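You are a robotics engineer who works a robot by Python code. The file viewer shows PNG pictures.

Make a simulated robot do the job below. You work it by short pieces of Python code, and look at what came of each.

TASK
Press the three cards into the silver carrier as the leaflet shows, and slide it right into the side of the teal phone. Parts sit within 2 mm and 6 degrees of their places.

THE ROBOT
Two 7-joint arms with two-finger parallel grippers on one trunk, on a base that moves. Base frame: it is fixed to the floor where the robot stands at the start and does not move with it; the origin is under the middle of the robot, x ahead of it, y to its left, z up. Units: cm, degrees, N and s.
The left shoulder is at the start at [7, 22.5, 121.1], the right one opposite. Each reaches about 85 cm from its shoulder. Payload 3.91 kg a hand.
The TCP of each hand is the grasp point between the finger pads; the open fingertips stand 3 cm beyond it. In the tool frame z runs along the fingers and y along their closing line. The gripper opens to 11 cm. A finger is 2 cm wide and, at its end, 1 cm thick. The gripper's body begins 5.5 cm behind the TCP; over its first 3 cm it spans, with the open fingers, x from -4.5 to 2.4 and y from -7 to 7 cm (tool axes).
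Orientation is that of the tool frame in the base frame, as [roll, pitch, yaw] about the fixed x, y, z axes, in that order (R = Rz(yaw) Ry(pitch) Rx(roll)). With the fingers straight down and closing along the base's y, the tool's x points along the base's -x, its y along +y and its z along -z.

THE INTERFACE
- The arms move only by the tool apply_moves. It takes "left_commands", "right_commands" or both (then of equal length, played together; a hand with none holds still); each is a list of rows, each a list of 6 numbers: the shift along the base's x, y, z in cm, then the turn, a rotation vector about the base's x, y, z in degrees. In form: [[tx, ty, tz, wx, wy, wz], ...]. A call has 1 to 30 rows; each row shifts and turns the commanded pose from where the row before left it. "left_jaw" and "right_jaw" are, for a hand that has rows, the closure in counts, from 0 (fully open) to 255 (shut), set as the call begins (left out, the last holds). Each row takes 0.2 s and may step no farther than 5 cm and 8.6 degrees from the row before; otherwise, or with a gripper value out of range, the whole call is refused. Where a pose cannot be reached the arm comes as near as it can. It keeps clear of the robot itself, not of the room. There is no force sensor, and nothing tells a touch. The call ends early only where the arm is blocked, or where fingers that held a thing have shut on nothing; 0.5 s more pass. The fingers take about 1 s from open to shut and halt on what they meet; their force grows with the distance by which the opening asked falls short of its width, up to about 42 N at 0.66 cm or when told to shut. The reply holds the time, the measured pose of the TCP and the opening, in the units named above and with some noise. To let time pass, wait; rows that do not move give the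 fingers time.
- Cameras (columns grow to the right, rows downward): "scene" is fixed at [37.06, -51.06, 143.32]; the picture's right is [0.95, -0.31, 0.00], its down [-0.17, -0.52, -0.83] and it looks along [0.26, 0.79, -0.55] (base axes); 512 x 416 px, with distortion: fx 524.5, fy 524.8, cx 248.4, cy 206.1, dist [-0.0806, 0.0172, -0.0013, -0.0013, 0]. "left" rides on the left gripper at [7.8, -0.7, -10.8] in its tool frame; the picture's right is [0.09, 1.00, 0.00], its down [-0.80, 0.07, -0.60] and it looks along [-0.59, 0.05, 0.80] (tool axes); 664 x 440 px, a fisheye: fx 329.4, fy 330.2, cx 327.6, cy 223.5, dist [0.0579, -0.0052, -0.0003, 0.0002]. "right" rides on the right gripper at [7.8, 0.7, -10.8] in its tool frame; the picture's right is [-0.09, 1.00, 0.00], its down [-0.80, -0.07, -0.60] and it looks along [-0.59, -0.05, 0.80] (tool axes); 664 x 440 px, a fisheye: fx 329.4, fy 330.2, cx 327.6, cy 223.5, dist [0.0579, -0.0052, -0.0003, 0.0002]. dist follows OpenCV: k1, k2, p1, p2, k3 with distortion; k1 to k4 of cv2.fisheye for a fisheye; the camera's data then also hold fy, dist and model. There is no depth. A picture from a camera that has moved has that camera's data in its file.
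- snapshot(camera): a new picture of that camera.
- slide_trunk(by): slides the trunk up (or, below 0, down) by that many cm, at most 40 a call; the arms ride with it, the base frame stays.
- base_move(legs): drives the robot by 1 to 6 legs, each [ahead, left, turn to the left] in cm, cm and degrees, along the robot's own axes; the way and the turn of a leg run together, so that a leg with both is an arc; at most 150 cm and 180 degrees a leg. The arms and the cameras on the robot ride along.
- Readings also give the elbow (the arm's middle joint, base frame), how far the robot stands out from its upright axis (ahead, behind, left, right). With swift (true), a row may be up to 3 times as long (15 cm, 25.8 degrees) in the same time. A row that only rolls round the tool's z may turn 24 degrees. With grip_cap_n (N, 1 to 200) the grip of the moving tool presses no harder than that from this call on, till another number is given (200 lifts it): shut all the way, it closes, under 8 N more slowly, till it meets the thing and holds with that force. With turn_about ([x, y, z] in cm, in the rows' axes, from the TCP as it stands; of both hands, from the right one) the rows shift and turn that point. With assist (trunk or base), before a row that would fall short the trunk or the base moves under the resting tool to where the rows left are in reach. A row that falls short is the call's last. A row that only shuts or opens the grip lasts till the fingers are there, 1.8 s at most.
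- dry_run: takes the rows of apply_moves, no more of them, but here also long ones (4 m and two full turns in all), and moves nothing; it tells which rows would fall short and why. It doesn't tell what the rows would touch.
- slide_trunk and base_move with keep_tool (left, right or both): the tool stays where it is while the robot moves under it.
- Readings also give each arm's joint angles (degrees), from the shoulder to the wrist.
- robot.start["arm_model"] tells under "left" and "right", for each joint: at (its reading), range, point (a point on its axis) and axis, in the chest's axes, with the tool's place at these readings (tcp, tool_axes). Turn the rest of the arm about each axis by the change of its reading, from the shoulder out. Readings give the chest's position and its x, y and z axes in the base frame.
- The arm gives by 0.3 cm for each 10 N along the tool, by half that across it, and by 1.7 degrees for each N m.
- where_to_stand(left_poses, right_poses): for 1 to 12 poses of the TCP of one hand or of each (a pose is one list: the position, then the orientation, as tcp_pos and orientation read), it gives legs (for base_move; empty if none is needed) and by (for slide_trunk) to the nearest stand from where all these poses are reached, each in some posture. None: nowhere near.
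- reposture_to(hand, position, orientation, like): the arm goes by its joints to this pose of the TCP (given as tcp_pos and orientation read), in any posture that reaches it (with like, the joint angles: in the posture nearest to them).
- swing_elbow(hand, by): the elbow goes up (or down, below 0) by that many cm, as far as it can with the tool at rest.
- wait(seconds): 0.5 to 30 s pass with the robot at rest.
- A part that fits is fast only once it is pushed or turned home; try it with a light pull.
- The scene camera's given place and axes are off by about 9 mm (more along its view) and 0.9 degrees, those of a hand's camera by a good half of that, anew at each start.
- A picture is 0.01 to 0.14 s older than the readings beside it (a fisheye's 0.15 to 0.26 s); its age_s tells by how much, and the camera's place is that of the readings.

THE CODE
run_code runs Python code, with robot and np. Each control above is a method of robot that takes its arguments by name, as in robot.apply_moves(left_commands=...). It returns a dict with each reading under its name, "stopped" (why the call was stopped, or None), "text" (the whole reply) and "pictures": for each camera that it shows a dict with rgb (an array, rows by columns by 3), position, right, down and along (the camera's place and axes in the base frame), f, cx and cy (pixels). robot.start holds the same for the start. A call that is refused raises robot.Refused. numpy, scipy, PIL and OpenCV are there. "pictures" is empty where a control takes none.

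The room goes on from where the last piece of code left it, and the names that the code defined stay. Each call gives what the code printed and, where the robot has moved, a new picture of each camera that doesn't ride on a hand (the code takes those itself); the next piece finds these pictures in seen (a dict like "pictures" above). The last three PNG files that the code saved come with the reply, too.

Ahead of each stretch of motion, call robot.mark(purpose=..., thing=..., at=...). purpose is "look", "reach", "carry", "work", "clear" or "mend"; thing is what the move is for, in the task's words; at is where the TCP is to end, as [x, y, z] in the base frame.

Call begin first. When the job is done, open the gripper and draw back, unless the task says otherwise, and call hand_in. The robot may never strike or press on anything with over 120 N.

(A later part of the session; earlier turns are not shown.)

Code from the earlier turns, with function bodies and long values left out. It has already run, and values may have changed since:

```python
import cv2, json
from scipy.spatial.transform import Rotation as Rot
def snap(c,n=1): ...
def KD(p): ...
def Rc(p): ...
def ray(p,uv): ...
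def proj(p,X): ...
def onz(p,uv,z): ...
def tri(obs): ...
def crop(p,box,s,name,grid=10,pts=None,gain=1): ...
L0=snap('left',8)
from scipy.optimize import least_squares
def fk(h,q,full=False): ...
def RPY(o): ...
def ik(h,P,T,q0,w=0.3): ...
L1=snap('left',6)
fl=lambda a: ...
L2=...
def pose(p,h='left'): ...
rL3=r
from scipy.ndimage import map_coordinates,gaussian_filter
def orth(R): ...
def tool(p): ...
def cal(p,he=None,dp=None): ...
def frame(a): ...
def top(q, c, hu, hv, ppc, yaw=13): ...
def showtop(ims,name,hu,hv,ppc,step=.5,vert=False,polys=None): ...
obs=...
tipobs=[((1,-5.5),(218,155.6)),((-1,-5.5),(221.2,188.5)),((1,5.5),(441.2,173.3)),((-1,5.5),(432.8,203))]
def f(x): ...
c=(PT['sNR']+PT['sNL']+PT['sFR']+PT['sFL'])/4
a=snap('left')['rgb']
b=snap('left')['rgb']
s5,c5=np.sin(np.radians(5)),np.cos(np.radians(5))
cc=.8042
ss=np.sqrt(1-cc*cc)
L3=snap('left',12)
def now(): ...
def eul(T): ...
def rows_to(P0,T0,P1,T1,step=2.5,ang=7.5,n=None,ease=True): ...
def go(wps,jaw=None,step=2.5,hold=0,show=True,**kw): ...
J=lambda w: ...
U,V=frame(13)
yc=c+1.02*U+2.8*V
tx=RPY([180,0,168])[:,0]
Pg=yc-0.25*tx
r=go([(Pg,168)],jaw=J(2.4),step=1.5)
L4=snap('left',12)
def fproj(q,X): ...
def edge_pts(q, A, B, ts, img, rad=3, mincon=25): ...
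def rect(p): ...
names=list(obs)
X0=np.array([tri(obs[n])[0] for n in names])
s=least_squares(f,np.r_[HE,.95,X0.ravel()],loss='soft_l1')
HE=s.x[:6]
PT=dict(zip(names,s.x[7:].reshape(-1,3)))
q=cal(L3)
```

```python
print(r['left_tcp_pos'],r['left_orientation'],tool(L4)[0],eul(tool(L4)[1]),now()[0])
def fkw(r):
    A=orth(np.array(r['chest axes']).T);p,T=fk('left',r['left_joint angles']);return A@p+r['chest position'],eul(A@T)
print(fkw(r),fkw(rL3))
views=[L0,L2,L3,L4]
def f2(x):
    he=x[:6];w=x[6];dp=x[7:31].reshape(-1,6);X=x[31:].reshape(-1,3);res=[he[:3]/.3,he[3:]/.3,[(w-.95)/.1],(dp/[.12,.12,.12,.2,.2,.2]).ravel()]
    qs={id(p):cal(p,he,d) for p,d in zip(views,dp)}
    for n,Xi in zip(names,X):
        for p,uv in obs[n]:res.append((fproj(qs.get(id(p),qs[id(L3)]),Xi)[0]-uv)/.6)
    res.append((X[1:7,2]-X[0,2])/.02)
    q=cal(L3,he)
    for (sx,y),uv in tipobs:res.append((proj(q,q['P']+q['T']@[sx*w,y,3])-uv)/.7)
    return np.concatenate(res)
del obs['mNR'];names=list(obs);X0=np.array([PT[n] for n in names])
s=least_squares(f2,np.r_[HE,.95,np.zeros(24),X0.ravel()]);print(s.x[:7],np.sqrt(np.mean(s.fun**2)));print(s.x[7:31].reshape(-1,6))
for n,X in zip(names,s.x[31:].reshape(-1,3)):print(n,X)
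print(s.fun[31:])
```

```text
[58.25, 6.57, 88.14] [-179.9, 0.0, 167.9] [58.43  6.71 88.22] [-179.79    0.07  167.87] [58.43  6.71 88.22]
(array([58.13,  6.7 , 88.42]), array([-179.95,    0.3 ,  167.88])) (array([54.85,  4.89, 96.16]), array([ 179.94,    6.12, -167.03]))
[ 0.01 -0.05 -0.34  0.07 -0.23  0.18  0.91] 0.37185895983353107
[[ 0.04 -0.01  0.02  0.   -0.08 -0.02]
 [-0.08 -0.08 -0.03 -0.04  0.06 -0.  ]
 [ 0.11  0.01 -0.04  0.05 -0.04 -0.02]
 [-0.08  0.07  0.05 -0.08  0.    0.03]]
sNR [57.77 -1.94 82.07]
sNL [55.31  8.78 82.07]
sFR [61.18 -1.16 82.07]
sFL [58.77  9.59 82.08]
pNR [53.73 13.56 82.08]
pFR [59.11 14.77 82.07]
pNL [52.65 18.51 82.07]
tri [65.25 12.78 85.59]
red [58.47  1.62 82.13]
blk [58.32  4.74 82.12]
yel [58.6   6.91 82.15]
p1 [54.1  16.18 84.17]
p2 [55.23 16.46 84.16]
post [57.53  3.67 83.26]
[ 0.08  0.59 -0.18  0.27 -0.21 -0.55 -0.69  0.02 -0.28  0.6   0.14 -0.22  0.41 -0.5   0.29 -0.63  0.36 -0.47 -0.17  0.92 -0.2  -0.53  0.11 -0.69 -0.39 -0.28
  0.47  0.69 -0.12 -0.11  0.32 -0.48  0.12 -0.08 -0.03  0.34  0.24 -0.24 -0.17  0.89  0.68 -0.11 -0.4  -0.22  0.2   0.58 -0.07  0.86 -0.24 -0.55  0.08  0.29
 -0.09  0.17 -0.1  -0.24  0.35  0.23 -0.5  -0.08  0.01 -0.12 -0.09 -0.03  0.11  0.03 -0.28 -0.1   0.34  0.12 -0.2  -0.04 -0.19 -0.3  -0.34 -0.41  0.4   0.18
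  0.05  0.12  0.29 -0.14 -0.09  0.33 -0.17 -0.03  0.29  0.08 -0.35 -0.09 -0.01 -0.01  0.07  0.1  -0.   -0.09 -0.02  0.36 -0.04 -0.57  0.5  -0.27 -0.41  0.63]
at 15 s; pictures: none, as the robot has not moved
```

```python
W=dict(sx=58.26,sy=3.82,z=82.07,sa=13.,shu=1.76,shv=5.5,px=55.88,py=16.64,pa=12.6,phu=2.76,phv=2.53,bias=0.)
def edges(W):
    E={}
    for nm,R_ in [('s',rect([W['sx'],W['sy'],W['z'],W['sa'],W['shu'],W['shv']])),('p',rect([W['px'],W['py'],W['z'],W['pa'],W['phu'],W['phv']]))]:
        for i in range(4):E[nm+str(i)]=(R_[i],R_[(i+1)%4])
    return E
def hull_mask(q,pts,m):
    cv2.fillConvexPoly(m,cv2.convexHull(np.round(fproj(q,pts)).astype(np.int32)),1)
def occl(q,op,W,block=True):
    m=np.zeros((440,664),np.uint8)
    for sg in(-1,1):
        hull_mask(q,[q['P']+q['T']@[x,sg*(op/2+y),z] for x in(-1.05,1.05) for y,z in[(-.05,3.05),(1.05,3.05),(1.4,1),(-.1,-4),(1.6,-4)]],m)
    if block:
        for z in(0,2.3):pass
        hull_mask(q,[x+[0,0,z] for x in rect([W['px'],W['py'],W['z'],W['pa'],2.5,1.3]) for z in(0,2.3)],m)
        Us,Vs=frame(W['sa'])
        for k in(-3.5,0,3.5):hull_mask(q,[x+[0,0,z]+k*Vs for x in rect([W['sx'],W['sy'],W['z'],W['sa'],.7,.35]) for z in(0,1.25)],m)
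    return cv2.dilate(m,np.ones((5,5),np.uint8))
def measure(v,rad=3):
    q=cal(v['p'],HE,v['dp']);img=q['rgb'].min(2);M={};m=occl(q,v['op'],W)
    for k,(A,B) in edges(W).items():
        n=int(np.linalg.norm(np.diff(fproj(q,[A,B]),axis=0))/1.5);n=min(max(n,6),150)
        t,mm,nn,hi,lo=edge_pts(q,A,B,np.linspace(.06,.94,n),img,rad)
        ok=m[np.round(mm[:,1]).astype(int),np.round(mm[:,0]).astype(int)]==0
        if ok.sum()>3:M[k]=(t[ok],mm[ok],nn[ok])
    v['M']=M
def eres(v,he,dp,W,E):
    q=cal(v['p'],he,dp);o=[np.zeros(0)]
    for k,(t,m,n) in v['M'].items():
        A,B=E[k];o.append((((fproj(q,A+(B-A)*t[:,None])-m)*n).sum(1)+W['bias'])/.5)
    return np.concatenate(o)
def rob(r,c=.7): return r/(1+(r/c)**2)**.35
SD=np.array([.12,.12,.12,.15,.15,.15]);TW=.91
def tipres(he,w):
    q=cal(L3,he);return np.concatenate([(fproj(q,q['P']+q['T']@[sx*w,y,3])[0]-uv)/.5 for (sx,y),uv in tipobs])
def BA(VS,it=2):
    global HE,TW
    for _ in range(it):
        for v in VS:measure(v)
        ks=list(W);n=len(ks)
        def F(x):
            he=x[:6];Wx=dict(zip(ks,x[7:7+n]));dp=x[7+n:].reshape(-1,6);E=edges(Wx)
            return np.concatenate([he/.3,[(x[6]-.93)/.1,Wx['bias']/.2],(dp/SD).ravel(),tipres(he,x[6])]+[rob(eres(v,he,d,Wx,E)) for v,d in zip(VS,dp)]+[[(cal(v['p'],he,d)['P'][2]-3-Wx['z'])/.01] for v,d in zip(VS,dp) if v.get('touch')])
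        s=least_squares(F,np.r_[HE,TW,[W[k] for k in ks],np.ravel([v['dp'] for v in VS])])
        HE=s.x[:6];TW=s.x[6];W.update(zip(ks,s.x[7:7+n]))
        for v,d in zip(VS,s.x[7+n:].reshape(-1,6)):v['dp']=d
    print('HE',HE,TW,{k:round(float(x),3) for k,x in W.items()},'tips',tipres(HE,TW)*.5)
    for v in VS:e=eres(v,HE,v['dp'],W,edges(W))*.5;print(cal(v['p'],HE,v['dp'])['P'],v['dp'],len(e),np.median(np.abs(e)).round(2))
HE=s.x[:6];VS=[dict(p=p,dp=d,op=o) for p,d,o in zip(views,s.x[7:31].reshape(-1,6),[11,11,11,2.4])]
VS.append(dict(p=L1,dp=np.zeros(6),op=11))
tipobs+=[((1,-1.2),(304.3,160.3)),((1,1.2),(357.5,164.8))]
BA(VS)
Q=lambda v:cal(v['p'],HE,v['dp'])
c=np.array([W['sx'],W['sy'],W['z']+.07])
showtop([top(Q(v),c,2,6,100,W['sa']) for v in VS[1:4]],'b.png',2,6,100,vert=True)
```

```text
HE [ 0.02 -0.03 -0.31  0.08 -0.3   0.21] 0.9089674749480443 {'sx': 58.354, 'sy': 3.834, 'z': 81.979, 'sa': 12.694, 'shu': 1.735, 'shv': 5.487, 'px': 55.98, 'py': 16.651, 'pa': 12.658, 'phu': 2.754, 'phv': 2.489, 'bias': 0.154} tips [-0.43  0.19 -0.39 -0.39  0.27 -0.34 -0.39  0.38  1.81  0.4  -1.01 -0.21]
[ 37.64  23.75 117.8 ] [ 0.02 -0.    0.   -0.   -0.03 -0.01] 55 0.13
[47.01  4.91 96.08] [-0.1  -0.09 -0.    0.02  0.07 -0.11] 203 0.15
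[55.11  5.09 96.  ] [-0.01  0.03 -0.03 -0.   -0.02 -0.05] 307 0.15
[58.43  6.79 88.23] [0.   0.07 0.01 0.04 0.02 0.13] 396 0.13
[ 37.67  23.76 128.66] [ 0.08 -0.01  0.02 -0.03 -0.11  0.06] 82 0.14
at 15 s; pictures: b.png
```

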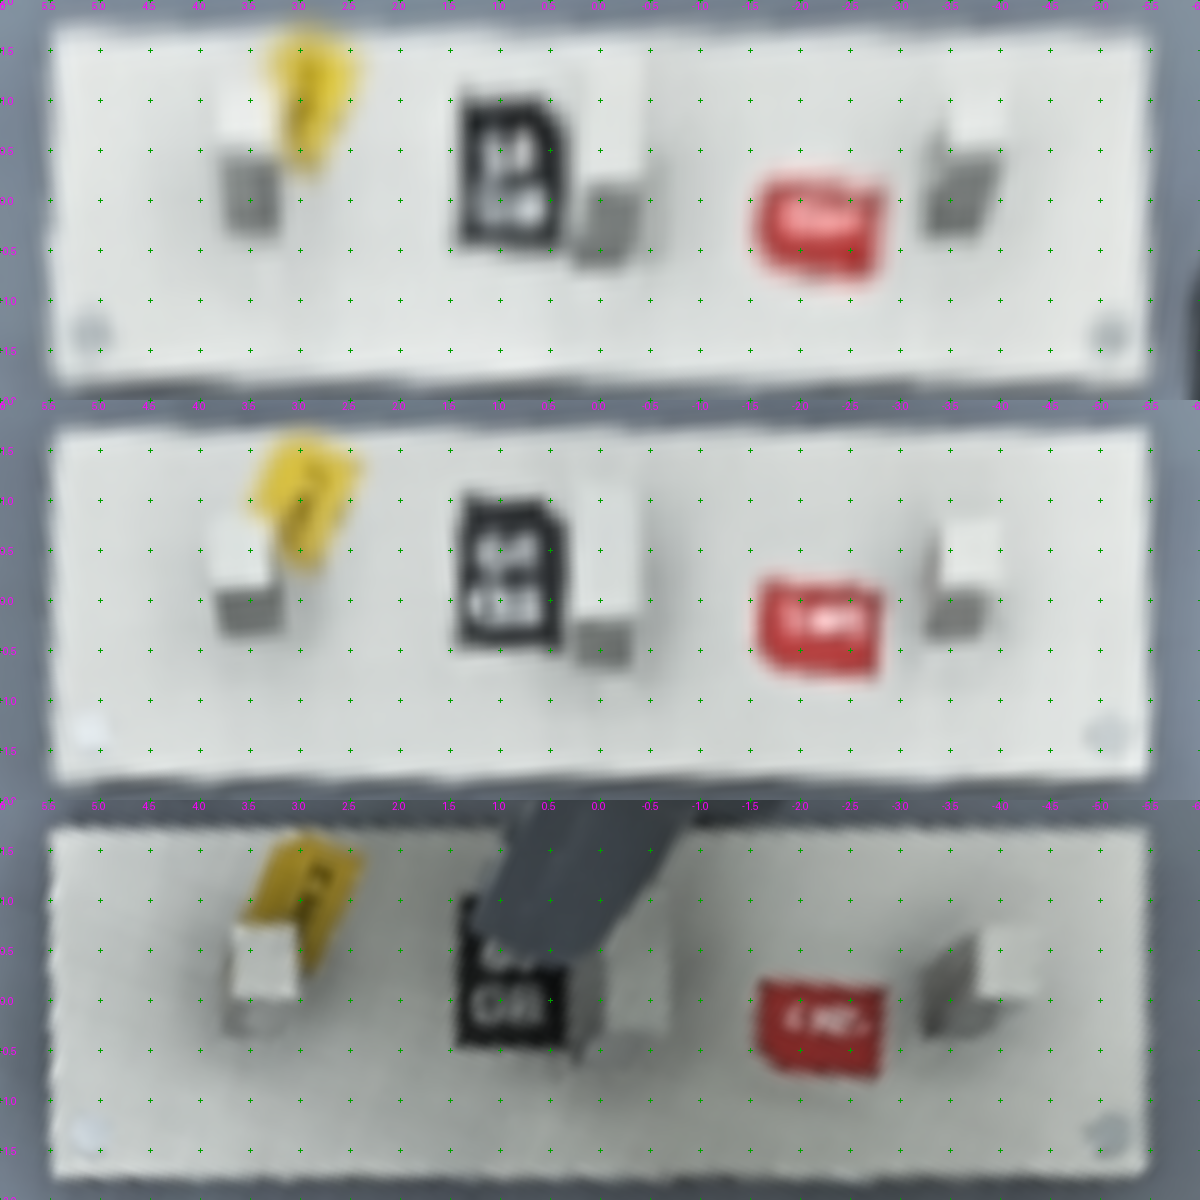

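```python
TG=.065
def tipres(he,w):
    q=cal(L3,he);return np.concatenate([(fproj(q,q['P']+q['T']@[sx*w,y+np.sign(y)*TG,3])[0]-uv)/.5 for (sx,y),uv in tipobs])
BA(VS,1)
def cardpoly(cx,cy,z,a,hu,hv,cut):
    U,V=frame(a);C=np.array([cx,cy,z])
    return [C+u*U+v*V for u,v in[(-hu,-hv),(-hu,hv),(hu,hv),(hu,-hv+cut),(hu-cut,-hv)]]
DIM=dict(y=(.44,.615,.25),r=(.44,.615,.25),k=(.75,.55,.3))
def fitcard(qs,x0,z,dim,masks=None,free=False,rad=2,mincon=25,sides=range(5)):
    x=np.r_[x0,dim,0.]
    for it in range(3):
        M=[]
        for j,q in enumerate(qs):
            pl=cardpoly(x[0],x[1],z,*x[2:6]);img=q['rgb'].min(2)
            for i in sides:
                A,B=pl[i],pl[(i+1)%5];L=np.linalg.norm(B-A);e=min(.1/L,.35)
                t,m,n,hi,lo=edge_pts(q,A,B,np.linspace(e,1-e,int(L*16)),img,rad,mincon)
                ok=np.ones(len(t),bool) if masks is None else masks[j][np.round(m[:,1]).astype(int),np.round(m[:,0]).astype(int)]==0
                M.append((q,i,t[ok],m[ok],n[ok]))
        def F(x):
            pl=cardpoly(x[0],x[1],z,*x[2:6])
            return np.concatenate([rob((((fproj(q,pl[i]+(pl[(i+1)%5]-pl[i])*t[:,None])-m)*n).sum(1)+x[6])/.5) for q,i,t,m,n in M if len(t)]+[(x[3:6]-dim)/(.2 if free else .002),[(x[6]-W['bias'])/(.01 if free else .2)]])
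        s=least_squares(F,x);x=s.x
    return x,[len(m[2]) for m in M],np.median(np.abs(s.fun))*.5
np.set_printoptions(precision=3)
U,V=frame(W['sa']);c=np.array([W['sx'],W['sy'],W['z']+.07]);CD={}
for k,(u,v,a) in dict(y=(1.02,2.93,66),k=(.27,.88,-1),r=(-.28,-2.22,176)).items():
    for vs in([VS[2]],[VS[3]],VS[2:4]):
        x,n,e=fitcard([Q(v) for v in vs],np.r_[(c+u*U+v*V)[:2],W['sa']+a],c[2],DIM[k],[occl(Q(v),v['op'],W,k!='r') for v in vs],free=(k=='r'))
        print(k,x,n,e)
    CD[k]=x
uvp=lambda pl,c:[(np.dot(p-c,U),np.dot(p-c,V)) for p in pl]
def foot(P,T,op):
    return [[P+T@[x,sg*(op/2+y),3] for x,y in[(-1,0),(1,0),(1,1),(-1,1)]] for sg in(-1,1)]
yaw=CD['y'][2]+90;T=RPY([180,0,yaw]);Py=np.r_[CD['y'][:2],W['z']+3]-.3*T[:,0];print(Py,yaw)
showtop([top(Q(v),c,3,6,100,W['sa']) for v in VS[2:4]],'b.png',3,6,100,vert=True,polys=[uvp(cardpoly(x[0],x[1],c[2],*x[2:6]),c) for x in CD.values()]+[uvp(f_,c) for f_ in foot(Py,T,1.5)]+[[(-.36,3.2),(.36,3.2),(.36,3.8),(-.36,3.8)]])
```

```text
HE [ 0.11 -0.04 -0.49  0.08 -0.3   0.21] 0.9194780688524483 {'sx': 58.257, 'sy': 3.815, 'z': 82.143, 'sa': 12.685, 'shu': 1.736, 'shv': 5.491, 'px': 55.881, 'py': 16.638, 'pa': 12.669, 'phu': 2.755, 'phv': 2.49, 'bias': 0.15} tips [-0.33  0.2  -0.29 -0.42  0.18 -0.34 -0.47  0.34  0.78  0.34  0.01 -0.11]
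[ 37.63  23.75 117.8 ] [ 0.02 -0.01  0.   -0.   -0.02 -0.01] 56 0.13
[47.02  4.93 96.09] [-0.09 -0.08  0.    0.02  0.06 -0.1 ] 201 0.15
[55.12  5.1  96.  ] [-0.    0.04 -0.03  0.01 -0.02 -0.05] 307 0.15
[58.43  6.76 88.22] [-0.    0.05 -0.    0.03  0.02  0.13] 396 0.14
[ 37.67  23.76 128.66] [ 0.08 -0.01  0.03 -0.03 -0.11  0.06] 82 0.14
y [58.542  6.947 80.07   0.44   0.615  0.25   0.176] [19, 1, 0, 2, 10] 0.13988016600869085
y [58.594  6.965 78.672  0.44   0.615  0.25   0.162] [19, 0, 1, 5, 10] 0.1382428798773648
y [58.583  6.961 78.462  0.44   0.615  0.25   0.128] [19, 0, 0, 3, 10, 19, 0, 0, 5, 10] 0.18153659865239916
k [58.315  4.738 11.683  0.75   0.55   0.3    0.084] [15, 24, 12, 1, 0] 0.10128036830391587
k [58.319  4.74  11.555  0.75   0.55   0.3    0.149] [15, 13, 0, 0, 0] 0.04558179098649607
k [58.32   4.738 11.494  0.75   0.55   0.3    0.098] [15, 23, 12, 1, 0, 14, 13, 0, 0, 0] 0.09936906844064818
r [ 58.453   1.618 188.667   0.46    0.629   0.247   0.15 ] [20, 14, 16, 5, 10] 0.05155236698601237
r [ 58.455   1.615 188.362   0.458   0.637   0.241   0.15 ] [20, 14, 16, 5, 10] 0.05440139036049496
r [ 58.455   1.616 188.371   0.458   0.634   0.242   0.15 ] [20, 14, 16, 5, 10, 20, 14, 16, 5, 10] 0.06663368775072677
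[58.877  6.901 85.143] 168.4615149084537
at 15 s; pictures: b.png
```

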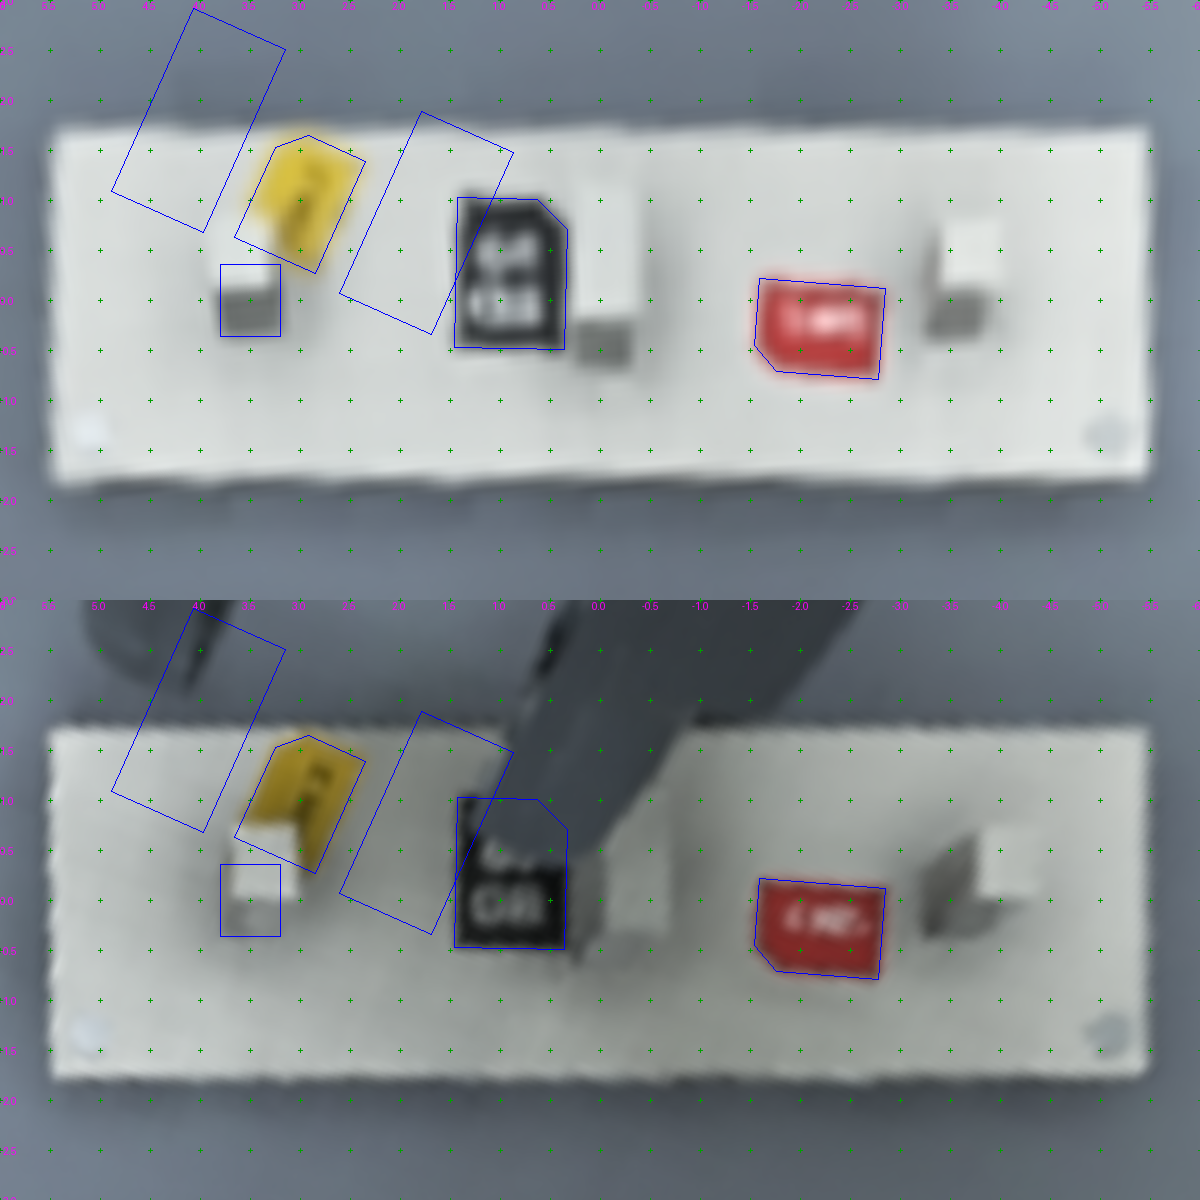

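```python
def look(op,n=8,add=True,rad=(6,3,2),dp0=None):
    v=dict(p=snap('left',n),dp=np.zeros(6) if dp0 is None else dp0.copy(),op=op);E=edges(W)
    for rd in rad:
        measure(v,rd)
        v['dp']=least_squares(lambda d:np.r_[d/SD,rob(eres(v,HE,d,W,E),.7 if rd<4 else 3)],v['dp']).x
    q=Q(v);e=eres(v,HE,v['dp'],W,E)*.5
    print('seen at',q['P'],eul(q['T']),'dp',v['dp'],len(e),np.median(np.abs(e)).round(2))
    if add:VS.append(v)
    return v
def rel(P,T,wps,jaw=None,step=2.5,hold=0,pre=0,**kw):
    rows=[[0.]*6]*pre
    for w in wps:
        T1=w[1] if np.ndim(w[1])==2 else RPY([180,0,w[1]]);rows=rows+rows_to(P,T,w[0],T1,step=w[2] if len(w)>2 else step,ease=len(wps)==1);P,T=np.array(w[0],float),T1
    rows+=[[0.]*6]*hold
    for i in range(0,len(rows),30):
        a=dict(left_commands=rows[i:i+30],**kw)
        if jaw is not None:a['left_jaw']=jaw
        r=robot.apply_moves(**a)
        if r['stopped']:print('STOPPED',r['text']);break
    print('aim',P,eul(T),'read',r['left_tcp_pos'],r['left_orientation'],'open',r['left_opening'],r['left_joint angles'],'trunk',r['trunk travel left (down, up)'],'t',r['time'])
    return r
def mv(v,wps,**kw):
    q=Q(v);return rel(q['P'],q['T'],wps,**kw)
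Z=np.array([0,0,1.])
Pk=c+1.05*V;Pk[2]=W['z']+3
robot.mark(purpose='reach',thing='the black memory card',at=fl(Pk))
r=mv(VS[3],[(Pk+1.7*Z,102.5)],hold=1)
v=look(2.4)
crop(v['p'],(0,0,664,440),2,'a.png',grid=50)
showtop([top(Q(v),c,3,6,100,W['sa'])],'b.png',3,6,100,polys=[uvp(f_,c) for f_ in foot(Q(v)['P'],Q(v)['T'],2.4)])
```

```text
aim [58.026  4.84  86.843] [-180.     0.   102.5] read [58.37, 6.37, 88.02] [179.9, 0.0, 160.8] open 2.4 [15.4, -8.1, -11.4, 81.3, -30.5, -99.2, 24.3] trunk [-81.6, 12.4] t 16.5
seen at [58.355  6.466 88.023] [-179.946   -0.161  161.006] dp [ 0.022  0.036 -0.124  0.039  0.063 -0.025] 389 0.15
at 16 s; pictures: scene, a.png, b.png
```

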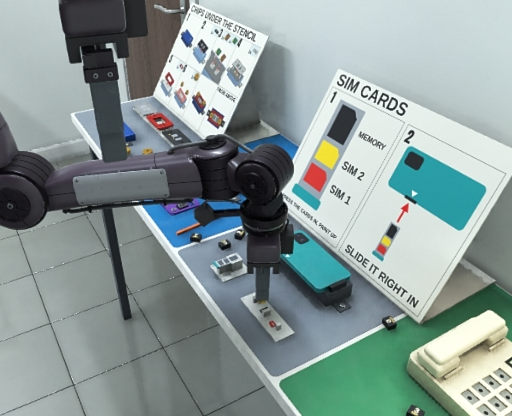

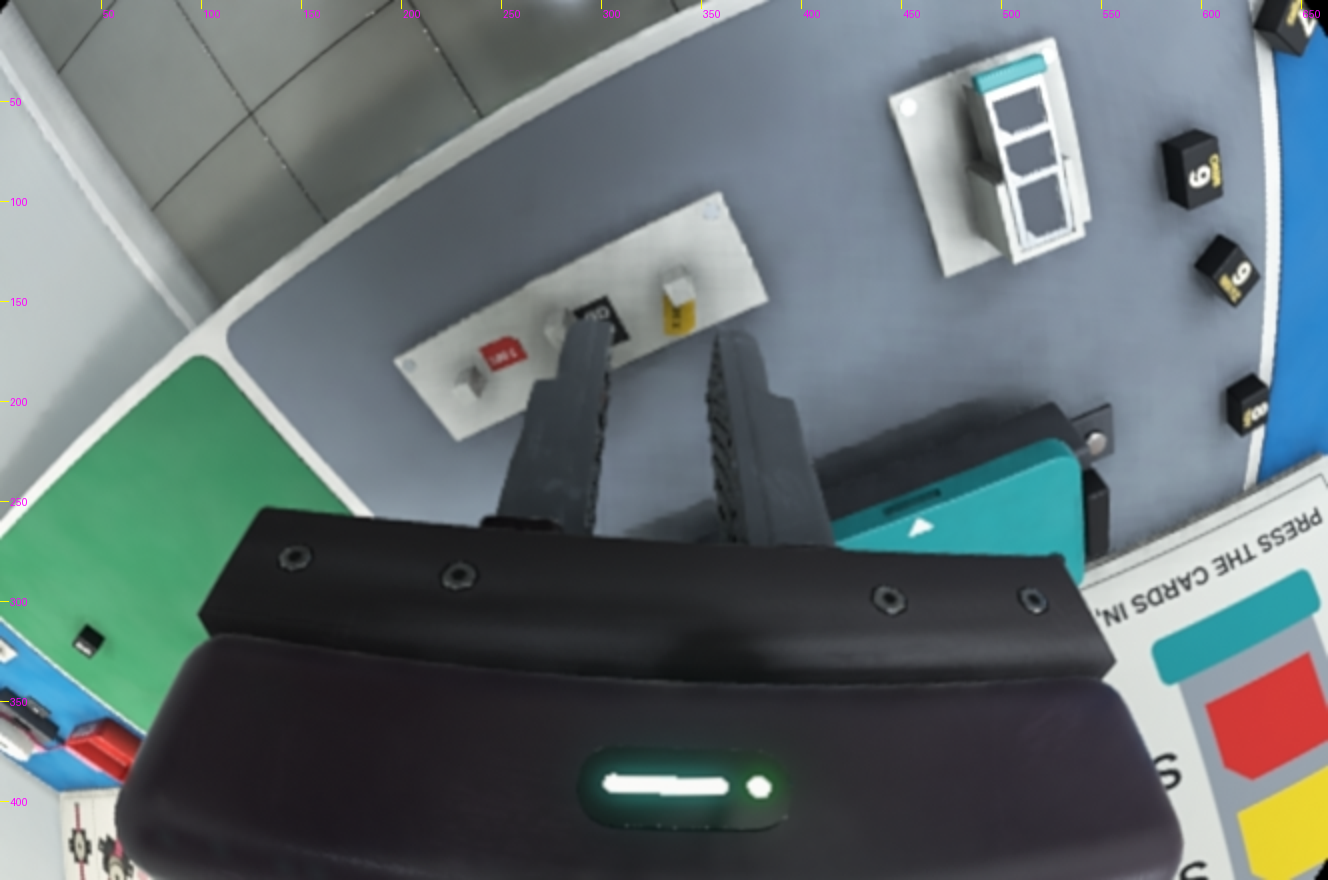

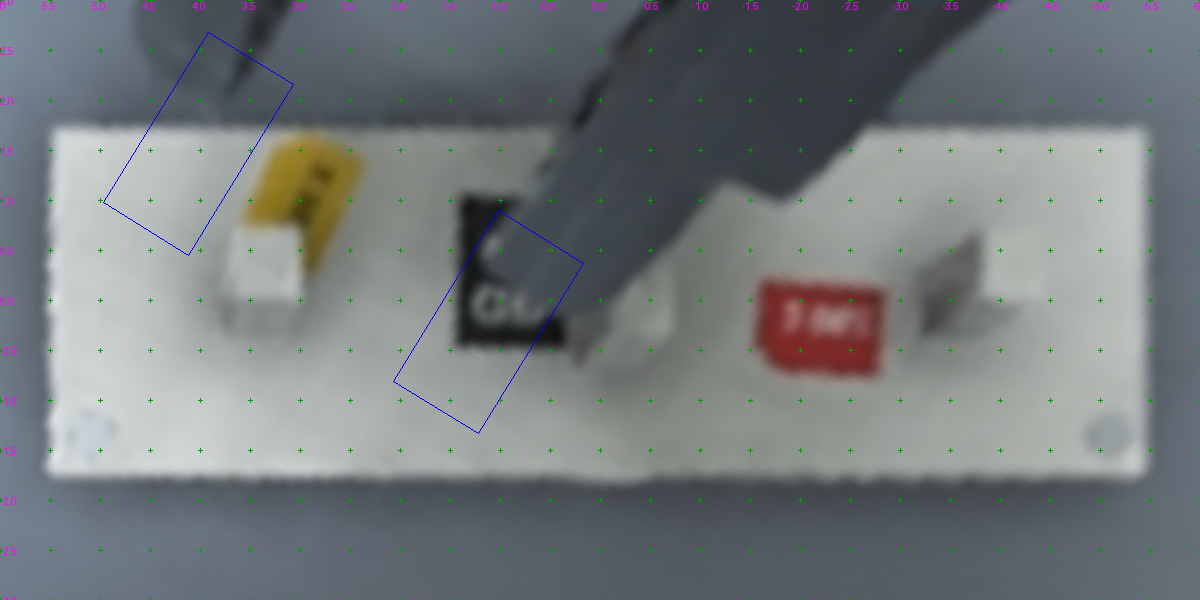

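```python
print(r['text'])
q=Q(v);rows=rows_to(q['P'],q['T'],Pk+1.7*Z,RPY([180,0,102.5]))
print(robot.dry_run(left_commands=rows)['text'])
```

```text
time: 16.5
left_tcp_pos: [58.37, 6.37, 88.02]
left_orientation: [179.9, 0.0, 160.8]
left_opening: 2.4
left_joint angles: [15.4, -8.1, -11.4, 81.3, -30.5, -99.2, 24.3]
left_elbow: [24.88, 17.75, 103.87]
left hand out of reach, approached as far as the arm can: row 2 (row 2: the arm would meet the robot's body; short by 0.2 cm and 4.0 degrees)
right_tcp_pos: [38.4, -5.37, 124.86]
right_orientation: [180.0, -0.2, -180.0]
right_opening: 11.0
right_joint angles: [136.2, 28.3, -91.9, 127.6, -79.2, 44.3, -167.0]
right_elbow: [33.74, -35.01, 151.71]
left joints allow a turn about the tool's z of: [0.0, -230.0]
trunk travel left (down, up): [-81.6, 12.4]
robot x, y, heading: [7.59, -0.16, -0.1]
stands out: [55.5, 26.5, 28.7, 41.1]
chest position: [8.48, 0.06, 132.02]
chest axes: [[1.0, 0.0, -0.0034], [0.0, 1.0, 0.0004], [0.0034, -0.0004, 1.0]]
left hand would fall short: row 1, 2, 3, 4, 5, 6, 7, 8, 9 (row 1: the arm would meet the robot's body; short by 0.1 cm and 4.0 degrees; another posture of the arm reaches the last pose; with assist the robot looks for a place from which the rows are in reach)
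at 16 s; pictures: scene
```

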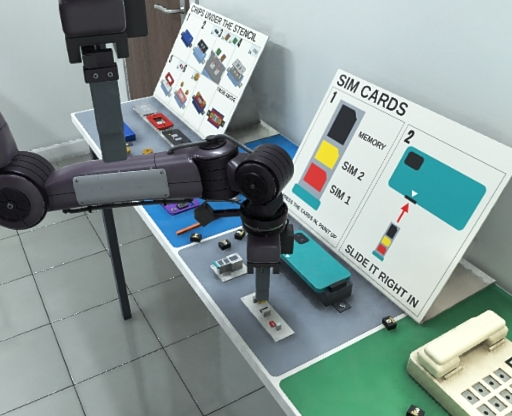

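```python
poses=[[58.5,1.6,85.1,99],[58,5,87,103],[54,16.2,87.3,283],[54,16.2,90,103],[64,12.6,88.2,193],[64,12.6,93,193]]
for ch in [[8.5,0,132],[8.5,0,139],[8.5,0,141],[12.5,0,141],[13.5,0,143]]:
    print(ch);qq=np.array([15,-8,-15,80,0,-95,0.])
    for P in poses:
        q1,e=ik('left',np.array(P[:3])-ch,RPY([180,0,P[3]]),qq)
        print('  ',P,q1.round(0),round(e,2),fk('left',q1,True)[2][3]+ch)
print(robot.dry_run(left_commands=[[0,0,-2.5,0,0,0],[0,0,0,0,0,-20],[0,0,0,0,0,-20],[0,0,0,0,0,-20]])['text'])
for dz in(-5,-7,-9):print(dz,robot.dry_run(left_commands=[[0,0,dz,0,0,0],[0,0,0,0,0,-20],[0,0,0,0,0,-20],[0,0,0,0,0,-25],[0,0,0,0,0,100],[0,0,0,0,0,100]])['text'])
for dx,dz in[(0,-9),(-4,-10)]:print(dx,dz,robot.dry_run(left_commands=[[dx,0,dz,0,0,0],[0,-5,-3,0,0,-62],[0,0,4.5,0,0,0],[-2.2,7.3,0,0,0,92],[-2.2,7.3,0,0,0,92],[0,0,-2,0,0,-90],[10.5,-3.6,0.5,0,0,0]])['text'])
```

```text
[8.5, 0, 132]
   [58.5, 1.6, 85.1, 99] [ 20.  -8. -19.  70. -31. -92. -30.] 0.0 [ 27.057  17.431 104.9  ]
   [58, 5, 87, 103] [ 16.  -6. -25.  80.  16. -97. -67.] 0.0 [ 24.965  18.708 103.877]
   [54, 16.2, 87.3, 283] [   5.    4.  -19.   95.   33. -101.   90.] 0.0 [ 19.981  23.934 102.414]
   [54, 16.2, 90, 103] [   5.    4.  -16.  100.   21. -105.  -81.] 0.0 [ 19.797  23.849 102.38 ]
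   [64, 12.6, 88.2, 193] [ 23.  -4. -14.  72.  15. -96.  13.] 0.0 [ 28.891  19.66  105.454]
   [64, 12.6, 93, 193] [  26.   -2.  -18.   77.   24. -104.    7.] 0.0 [ 29.915  20.56  105.929]
[8.5, 0, 139]
   [58.5, 1.6, 85.1, 99] [ 32.  -2. -33.  49. -51. -70.  -2.] 0.0 [ 32.363  20.268 114.498]
   [58, 5, 87, 103] [ 23.  -1. -22.  61. -50. -80.  -7.] 0.0 [ 28.866  21.068 112.333]
   [54, 16.2, 87.3, 283] [  4.  -2. -13.  84.  28. -88.  88.] 0.0 [ 19.114  21.036 109.279]
   [54, 16.2, 90, 103] [  3.  -0. -11.  90.  10. -93. -76.] 0.0 [ 18.513  22.022 109.175]
   [64, 12.6, 88.2, 193] [ 32.   2. -14.  51. -50. -78.  73.] 0.0 [ 32.714  23.205 114.665]
   [64, 12.6, 93, 193] [ 27.  -3.  -4.  64. -42. -91.  60.] 0.0 [ 30.483  20.624 113.254]
[8.5, 0, 141]
   [58.5, 1.6, 85.1, 99] [ 34.  -2. -38.  44. -49. -65.  -2.] 0.0 [ 33.175  20.171 117.097]
   [58, 5, 87, 103] [ 27.   1. -27.  56. -51. -74.  -2.] 0.0 [ 30.252  21.973 115.059]
   [54, 16.2, 87.3, 283] [  3.  -2. -11.  81.  20. -85.  95.] 0.0 [ 18.938  20.79  111.268]
   [54, 16.2, 90, 103] [  5.   0.  -3.  85. -34. -89. -39.] 0.0 [ 19.622  22.35  111.319]
   [64, 12.6, 88.2, 193] [ 34.   4. -19.  46. -49. -72.  74.] 0.0 [ 33.533  23.719 117.299]
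   [64, 12.6, 93, 193] [ 29.  -1.  -7.  58. -48. -86.  68.] 0.0 [ 31.462  21.815 115.805]
[12.5, 0, 141]
   [58.5, 1.6, 85.1, 99] [ 25.   1. -36.  57. -50. -70.   1.] 0.0 [ 33.353  21.662 114.565]
   [58, 5, 87, 103] [ 16.   1. -24.  68. -48. -79.  -6.] 0.0 [ 29.496  22.257 112.823]
   [54, 16.2, 87.3, 283] [ -4.  -1. -13.  89.  25. -85.  91.] 0.0 [ 19.202  21.349 111.002]
   [54, 16.2, 90, 103] [ -5.   1. -10.  95.   0. -90. -67.] 0.0 [ 18.564  22.532 110.989]
   [64, 12.6, 88.2, 193] [ 23.   3. -14.  61. -49. -79.  72.] 0.0 [ 32.636  23.672 114.211]
   [64, 12.6, 93, 193] [ 17.  -3.  -6.  74. -34. -92.  54.] 0.0 [ 29.965  20.719 113.05 ]
[13.5, 0, 143]
   [58.5, 1.6, 85.1, 99] [ 26.   2. -41.  54. -49. -65.   3.] 0.0 [ 34.724  22.218 116.757]
   [58, 5, 87, 103] [ 18.   4. -30.  66. -49. -74.  -1.] 0.0 [ 30.998  23.448 115.03 ]
   [54, 16.2, 87.3, 283] [ -6.  -1. -12.  88.  17. -82.  98.] 0.0 [ 19.225  21.411 113.014]
   [54, 16.2, 90, 103] [ -4.   3.  -5.  91. -39. -86. -33.] 0.0 [ 20.328  23.688 113.01 ]
   [64, 12.6, 88.2, 193] [ 23.   5. -18.  59. -48. -74.  75.] 0.0 [ 33.483  24.599 116.193]
   [64, 12.6, 93, 193] [ 17.  -1.  -7.  71. -42. -88.  62.] 0.0 [ 30.89   21.739 114.978]
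every row is in reach
-5 every row is in reach
-7 every row is in reach
-9 every row is in reach
0 -9 every row is in reach
-4 -10 every row is in reach
at 16 s; pictures: scene
```

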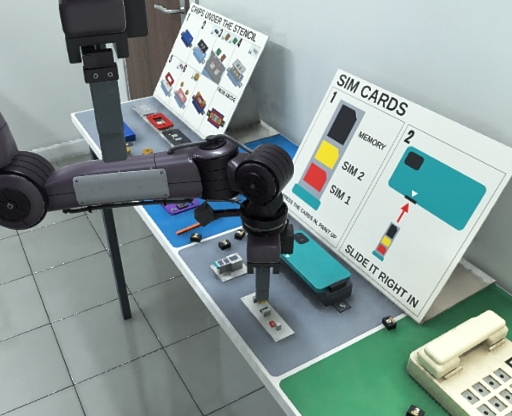

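```python
t=robot.dry_run(left_commands=[[0,0,-7,0,0,0],[0,-5,-3,0,0,-62],[0,0,4.5,0,0,0],[-4.4,14.6,0,0,0,0],[0,0,0,0,0,92],[0,0,0,0,0,92],[0,0,-2,0,0,-90],[10.5,-3.6,0.5,0,0,0]])['text'];print(t)
robot.mark(purpose='reach',thing='the black memory card',at=fl(Pk))
r=robot.slide_trunk(by=7 if 'every' in t else 9,keep_tool='left');print(r['text'])
v=look(2.4)
r=mv(v,[(Pk+1.7*Z,102.5)],hold=1)
if 'reach' in r['text']:print(r['text'])
v=look(2.4)
crop(v['p'],(0,0,664,440),2,'a.png',grid=50)
showtop([top(Q(v),c,3,6,100,W['sa'])],'b.png',3,6,100,polys=[uvp(f_,c) for f_ in foot(Q(v)['P'],Q(v)['T'],2.4)])
```

```text
every row is in reach
time: 18.3
left_tcp_pos: [58.4, 6.37, 88.04]
left_orientation: [179.9, -0.1, 160.5]
left_opening: 2.4
left_joint angles: [17.4, -3.4, -16.6, 69.6, -31.5, -86.8, 28.9]
left_elbow: [25.93, 19.94, 110.99]
right_tcp_pos: [38.36, -5.48, 131.86]
right_orientation: [180.0, -0.2, -180.0]
right_opening: 11.0
right_joint angles: [136.3, 28.3, -91.9, 127.5, -79.3, 44.3, -167.1]
right_elbow: [34.1, -34.91, 158.81]
trunk travel left (down, up): [-88.6, 5.4]
robot x, y, heading: [7.59, -0.16, -0.1]
stands out: [55.6, 26.5, 28.3, 41.1]
chest position: [8.52, -0.04, 139.04]
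chest axes: [[1.0, 0.0, -0.0035], [0.0, 1.0, 0.0004], [0.0035, -0.0004, 1.0]]
seen at [58.393  6.528 88.045] [179.965  -0.26  160.682] dp [ 0.018  0.141 -0.091 -0.007  0.087 -0.019] 391 0.14
aim [58.026  4.84  86.843] [-180.     0.   102.5] read [57.81, 4.62, 86.83] [179.9, 0.2, 102.4] open 2.4 [24.5, -0.4, -23.2, 60.9, -54.6, -78.7, -2.0] trunk [-88.6, 5.4] t 20.7
seen at [57.975  4.895 86.8  ] [-179.988    0.343  102.332] dp [ 0.091  0.254 -0.047 -0.065 -0.026 -0.053] 165 0.15
at 21 s; pictures: scene, a.png, b.png
```

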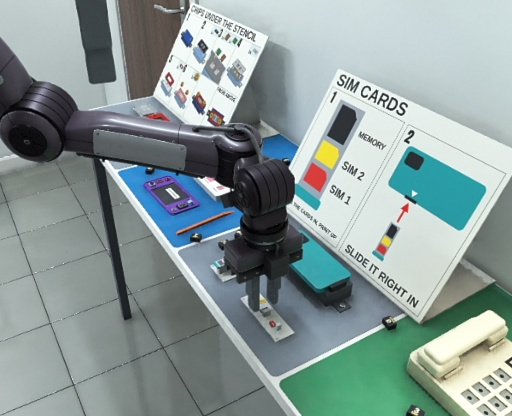

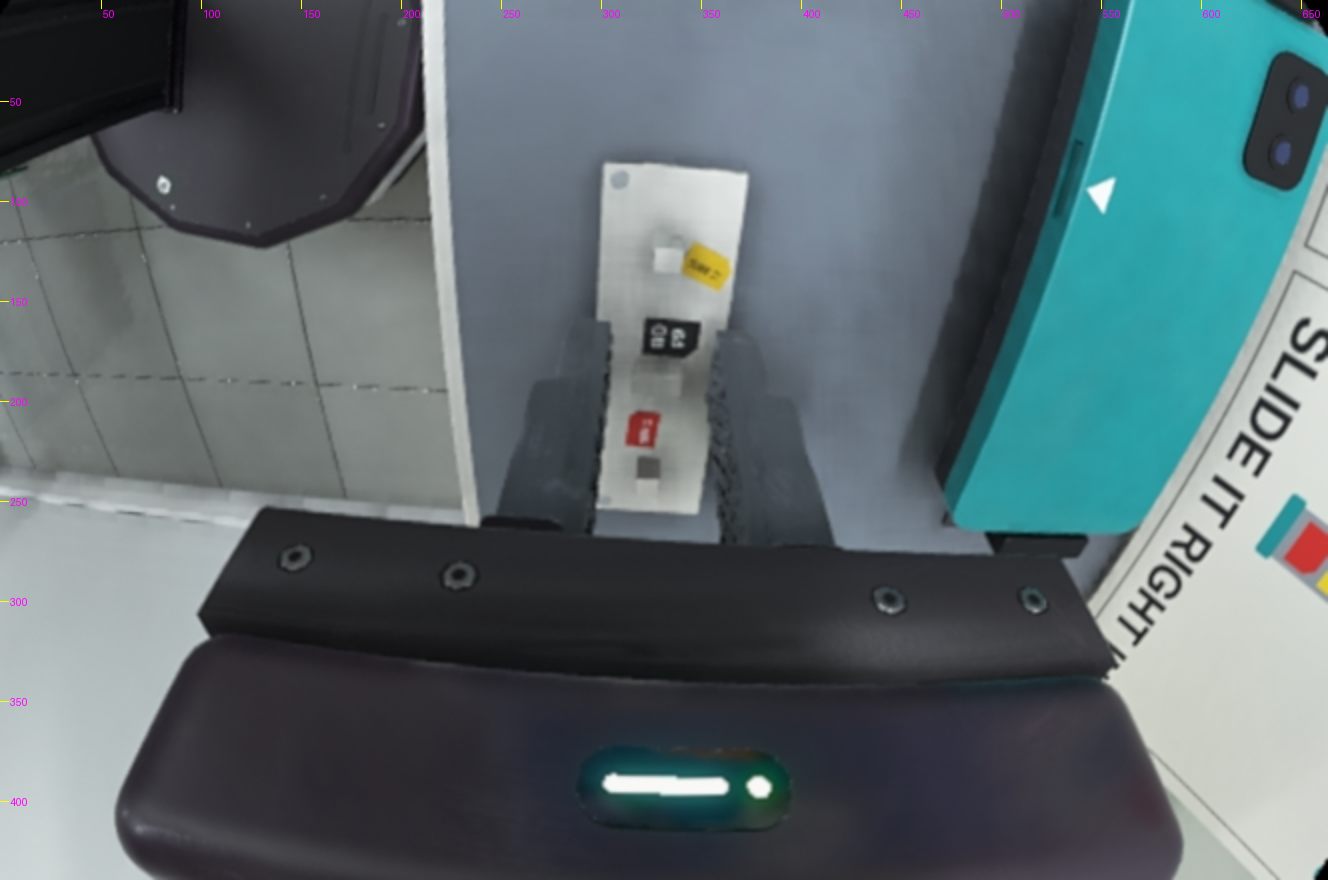

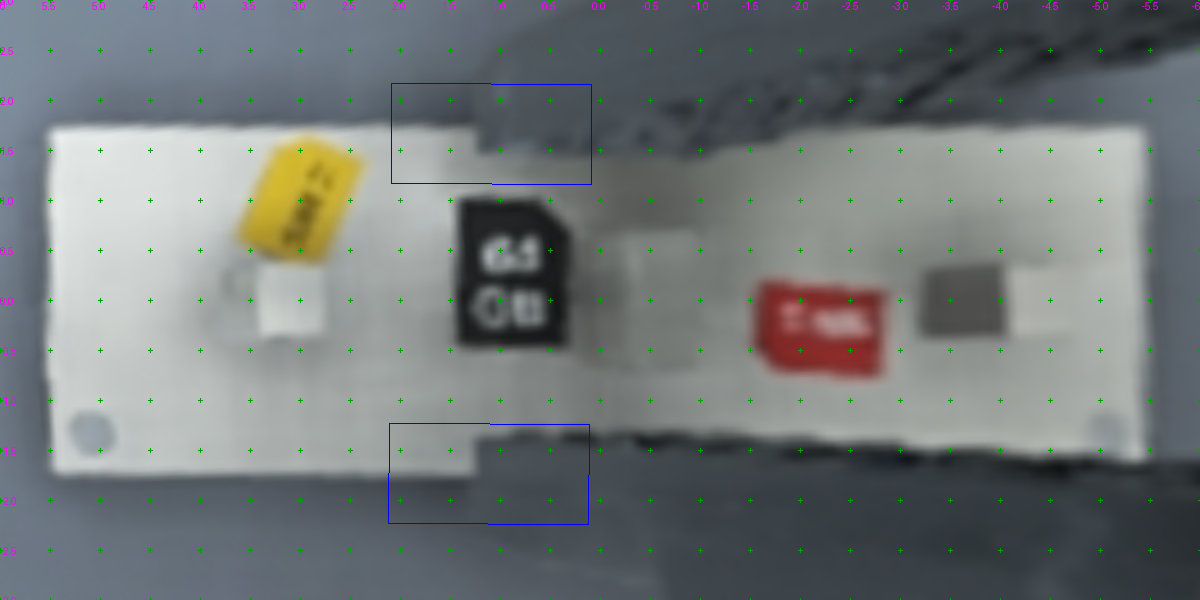

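```python
BA(VS,1)
U,V=frame(W['sa']);c=np.array([W['sx'],W['sy'],W['z']+.07])
Pk=c+1.3*V+.02*U;Pk[2]=W['z']+3
r=mv(v,[(Pk+.25*Z,102.5)],step=.7,hold=1)
v=look(2.4);print(Q(v)['P']-Pk)
crop(v['p'],(270,110,400,230),8,'a.png',gain=1.5)
showtop([top(Q(v),c,3,6,100,W['sa'])],'b.png',3,6,100,polys=[uvp(f_,c) for f_ in foot(Q(v)['P'],Q(v)['T'],2.4)])
```

```text
HE [ 0.134 -0.017 -0.494  0.151 -0.345  0.261] 0.9212701913741976 {'sx': 58.215, 'sy': 3.747, 'z': 82.241, 'sa': 12.671, 'shu': 1.737, 'shv': 5.486, 'px': 55.844, 'py': 16.54, 'pa': 12.711, 'phu': 2.75, 'phv': 2.486, 'bias': 0.119} tips [-0.241  0.25  -0.167 -0.36   0.136 -0.355 -0.5    0.37   0.762  0.366 -0.044 -0.102]
[ 37.644  23.72  117.78 ] [ 0.03  -0.039 -0.017 -0.021 -0.021 -0.02 ] 56 0.11
[47.012  4.894 96.111] [-0.097 -0.109  0.025  0.012  0.055 -0.115] 195 0.15
[55.091  5.056 96.047] [-0.025  0.     0.016 -0.018 -0.023 -0.045] 307 0.15
[58.402  6.69  88.27 ] [-0.026 -0.025  0.052  0.029 -0.016  0.144] 398 0.13
[ 37.665  23.747 128.647] [ 0.075 -0.026  0.01  -0.044 -0.096  0.047] 80 0.16
[58.33   6.391 88.076] [-0.004 -0.039 -0.071  0.047  0.021 -0.005] 389 0.1
[58.367  6.453 88.098] [-0.008  0.067 -0.038 -0.003  0.042  0.001] 391 0.11
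[57.94   4.81  86.871] [ 0.057  0.169  0.024 -0.039 -0.017 -0.023] 165 0.18
aim [57.949  5.019 85.491] [-180.     0.   102.5] read [57.81, 4.93, 85.57] [179.9, 0.2, 102.5] open 2.4 [25.2, 0.6, -25.6, 58.8, -52.2, -75.8, -2.9] trunk [-88.6, 5.4] t 21.7
seen at [58.031  5.003 85.66 ] [179.887   0.22  102.651] dp [ 0.036  0.001  0.111 -0.016 -0.005  0.192] 137 0.2
[ 0.082 -0.016  0.42 ]
at 22 s; pictures: scene, a.png, b.png
```

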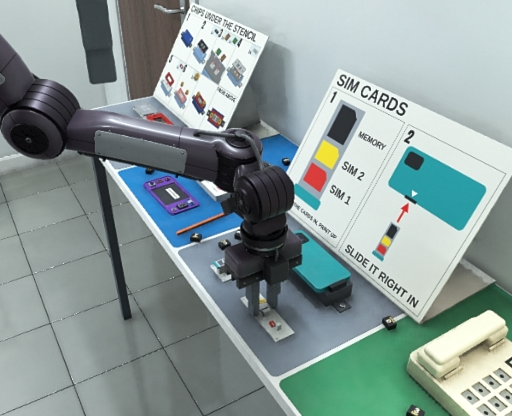

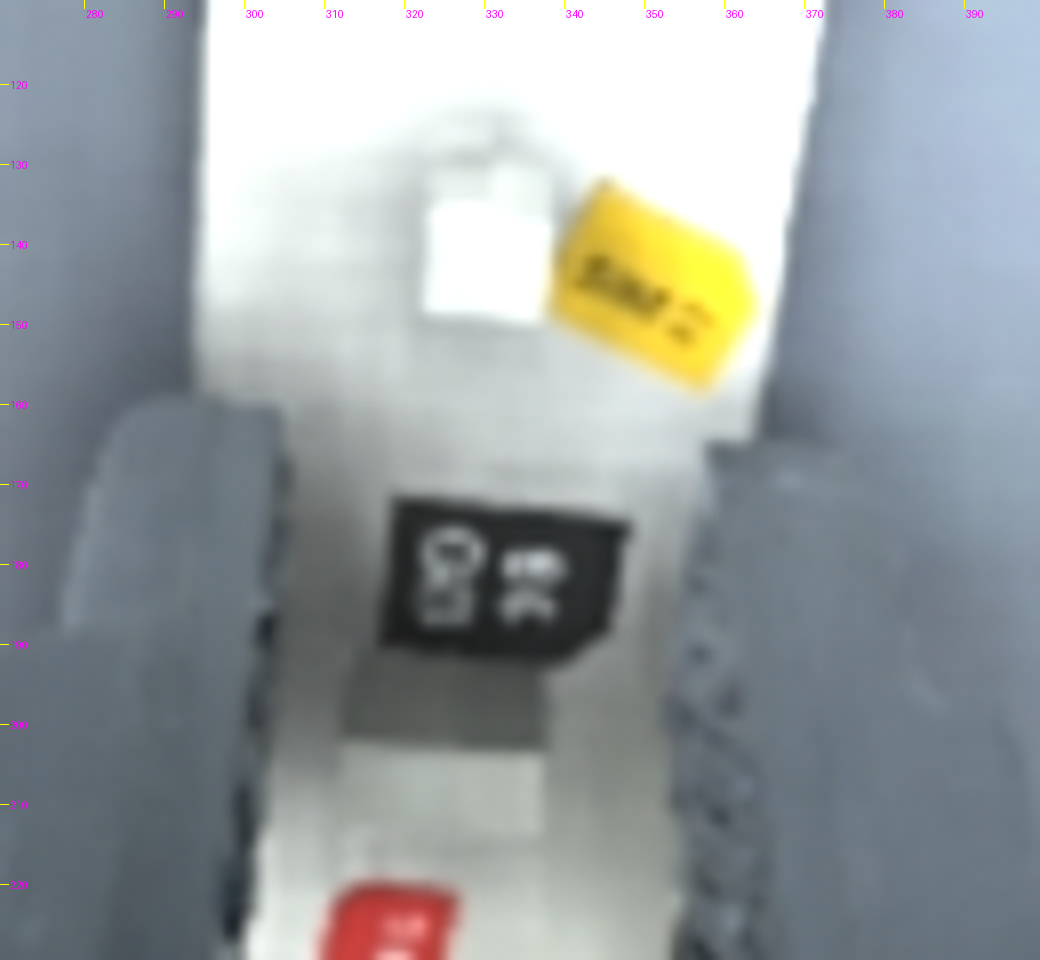

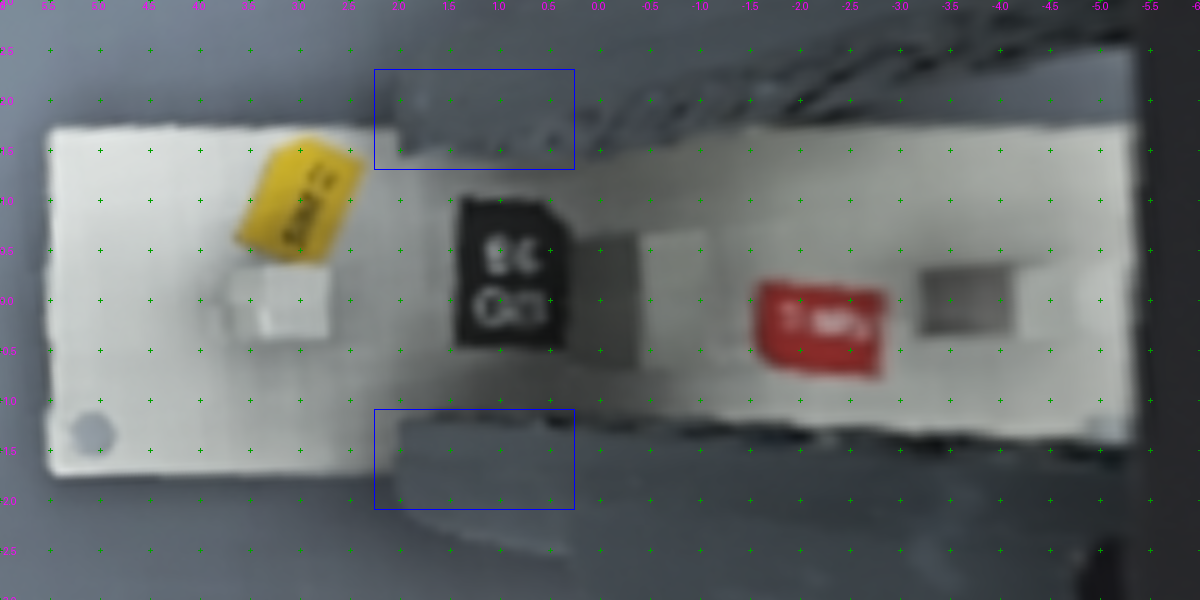

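```python
DIM=dict(y=(.458,.634,.245),r=(.458,.634,.245),k=(.75,.55,.3))
for k in CD:
    vs=[VS[3],VS[5],VS[7]] if k!='y' else [VS[7]]
    x0=CD[k][:3]+[-.04,-.07,0]
    x,n,e=fitcard([Q(v_) for v_ in vs],x0,c[2],DIM[k],[occl(Q(v_),v_['op'],W,k=='k') for v_ in vs]);print(k,x,n,e);CD[k]=x
CL={k:(np.dot(np.r_[x[:2],0]-c,U),np.dot(np.r_[x[:2],0]-c,V),x[2]-W['sa']) for k,x in CD.items()};print(CL)
edges0=edges
def edges(W):
    E=edges0(W);U,V=frame(W['sa']);c=np.array([W['sx'],W['sy'],0])
    for k,(u,v,a) in CL.items():
        p=c+u*U+v*V;pl=cardpoly(p[0],p[1],W['z']+.07,W['sa']+a,*DIM[k])
        for i in(0,1,2,4):E[k+str(i)]=(pl[i],pl[(i+1)%5])
    return E
USE='spry'
def measure(v,rad=3):
    q=cal(v['p'],HE,v['dp']);img=q['rgb'].min(2);M={};m=occl(q,v['op'],W);m2=occl(q,v['op'],W,False);use=v.setdefault('use',USE)
    for k,(A,B) in edges(W).items():
        if k[0] not in use:continue
        n=int(np.linalg.norm(np.diff(fproj(q,[A,B]),axis=0))/1.5);n=min(max(n,6),150);e=.06 if k[0] in 'sp' else .15
        t,mm,nn,hi,lo=edge_pts(q,A,B,np.linspace(e,1-e,n),img,rad)
        ok=(m if k[0] in 'sp' else m2)[np.round(mm[:,1]).astype(int),np.round(mm[:,0]).astype(int)]==0
        if ok.sum()>3:M[k]=(t[ok],mm[ok],nn[ok])
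    v['M']=M
VS.pop();v=look(2.4);print(Q(v)['P']-Pk)
r=mv(v,[(Pk-.12*Z,102.5)],step=.3,hold=1)
v=look(2.4);print(Q(v)['P']-Pk)
crop(v['p'],(270,110,400,230),8,'a.png',gain=1.5)
```

```text
y [58.524  6.895 79.264  0.458  0.634  0.245  0.259] [20, 13, 16, 5, 10] 0.08663594764202723
k [58.284  4.671 11.538  0.75   0.55   0.3    0.081] [14, 13, 0, 0, 0, 14, 17, 5, 0, 0, 14, 24, 12, 4, 0] 0.08654759154378096
r [ 58.41    1.552 188.523   0.457   0.635   0.245   0.154] [20, 14, 16, 5, 10, 20, 14, 16, 5, 10, 20, 14, 16, 5, 10] 0.13682291943534522
{'y': (np.float64(0.9916431245363827), np.float64(3.004070599463734), np.float64(66.5929126821509)), 'k': (np.float64(0.27030157314892284), np.float64(0.8871751507207092), np.float64(-1.1330535053920325)), 'r': (np.float64(-0.29110030932229775), np.float64(-2.1842005943436686), np.float64(175.85210752352666))}
seen at [58.033  5.008 85.667] [179.892   0.202 102.646] dp [ 0.038  0.006  0.117 -0.     0.004  0.186] 224 0.17
[ 0.083 -0.012  0.426]
aim [57.949  5.019 85.121] [-180.     0.   102.5] read [58.02, 4.96, 85.33] [180.0, -0.2, 102.5] open 2.41 [25.7, 0.6, -26.4, 57.7, -51.4, -75.3, -3.2] trunk [-88.6, 5.4] t 22.6
seen at [57.964  4.968 85.327] [179.939  -0.139 102.573] dp [-0.043  0.081  0.023  0.088  0.017  0.098] 209 0.22
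[ 0.015 -0.051  0.087]
at 23 s; pictures: scene, a.png
```

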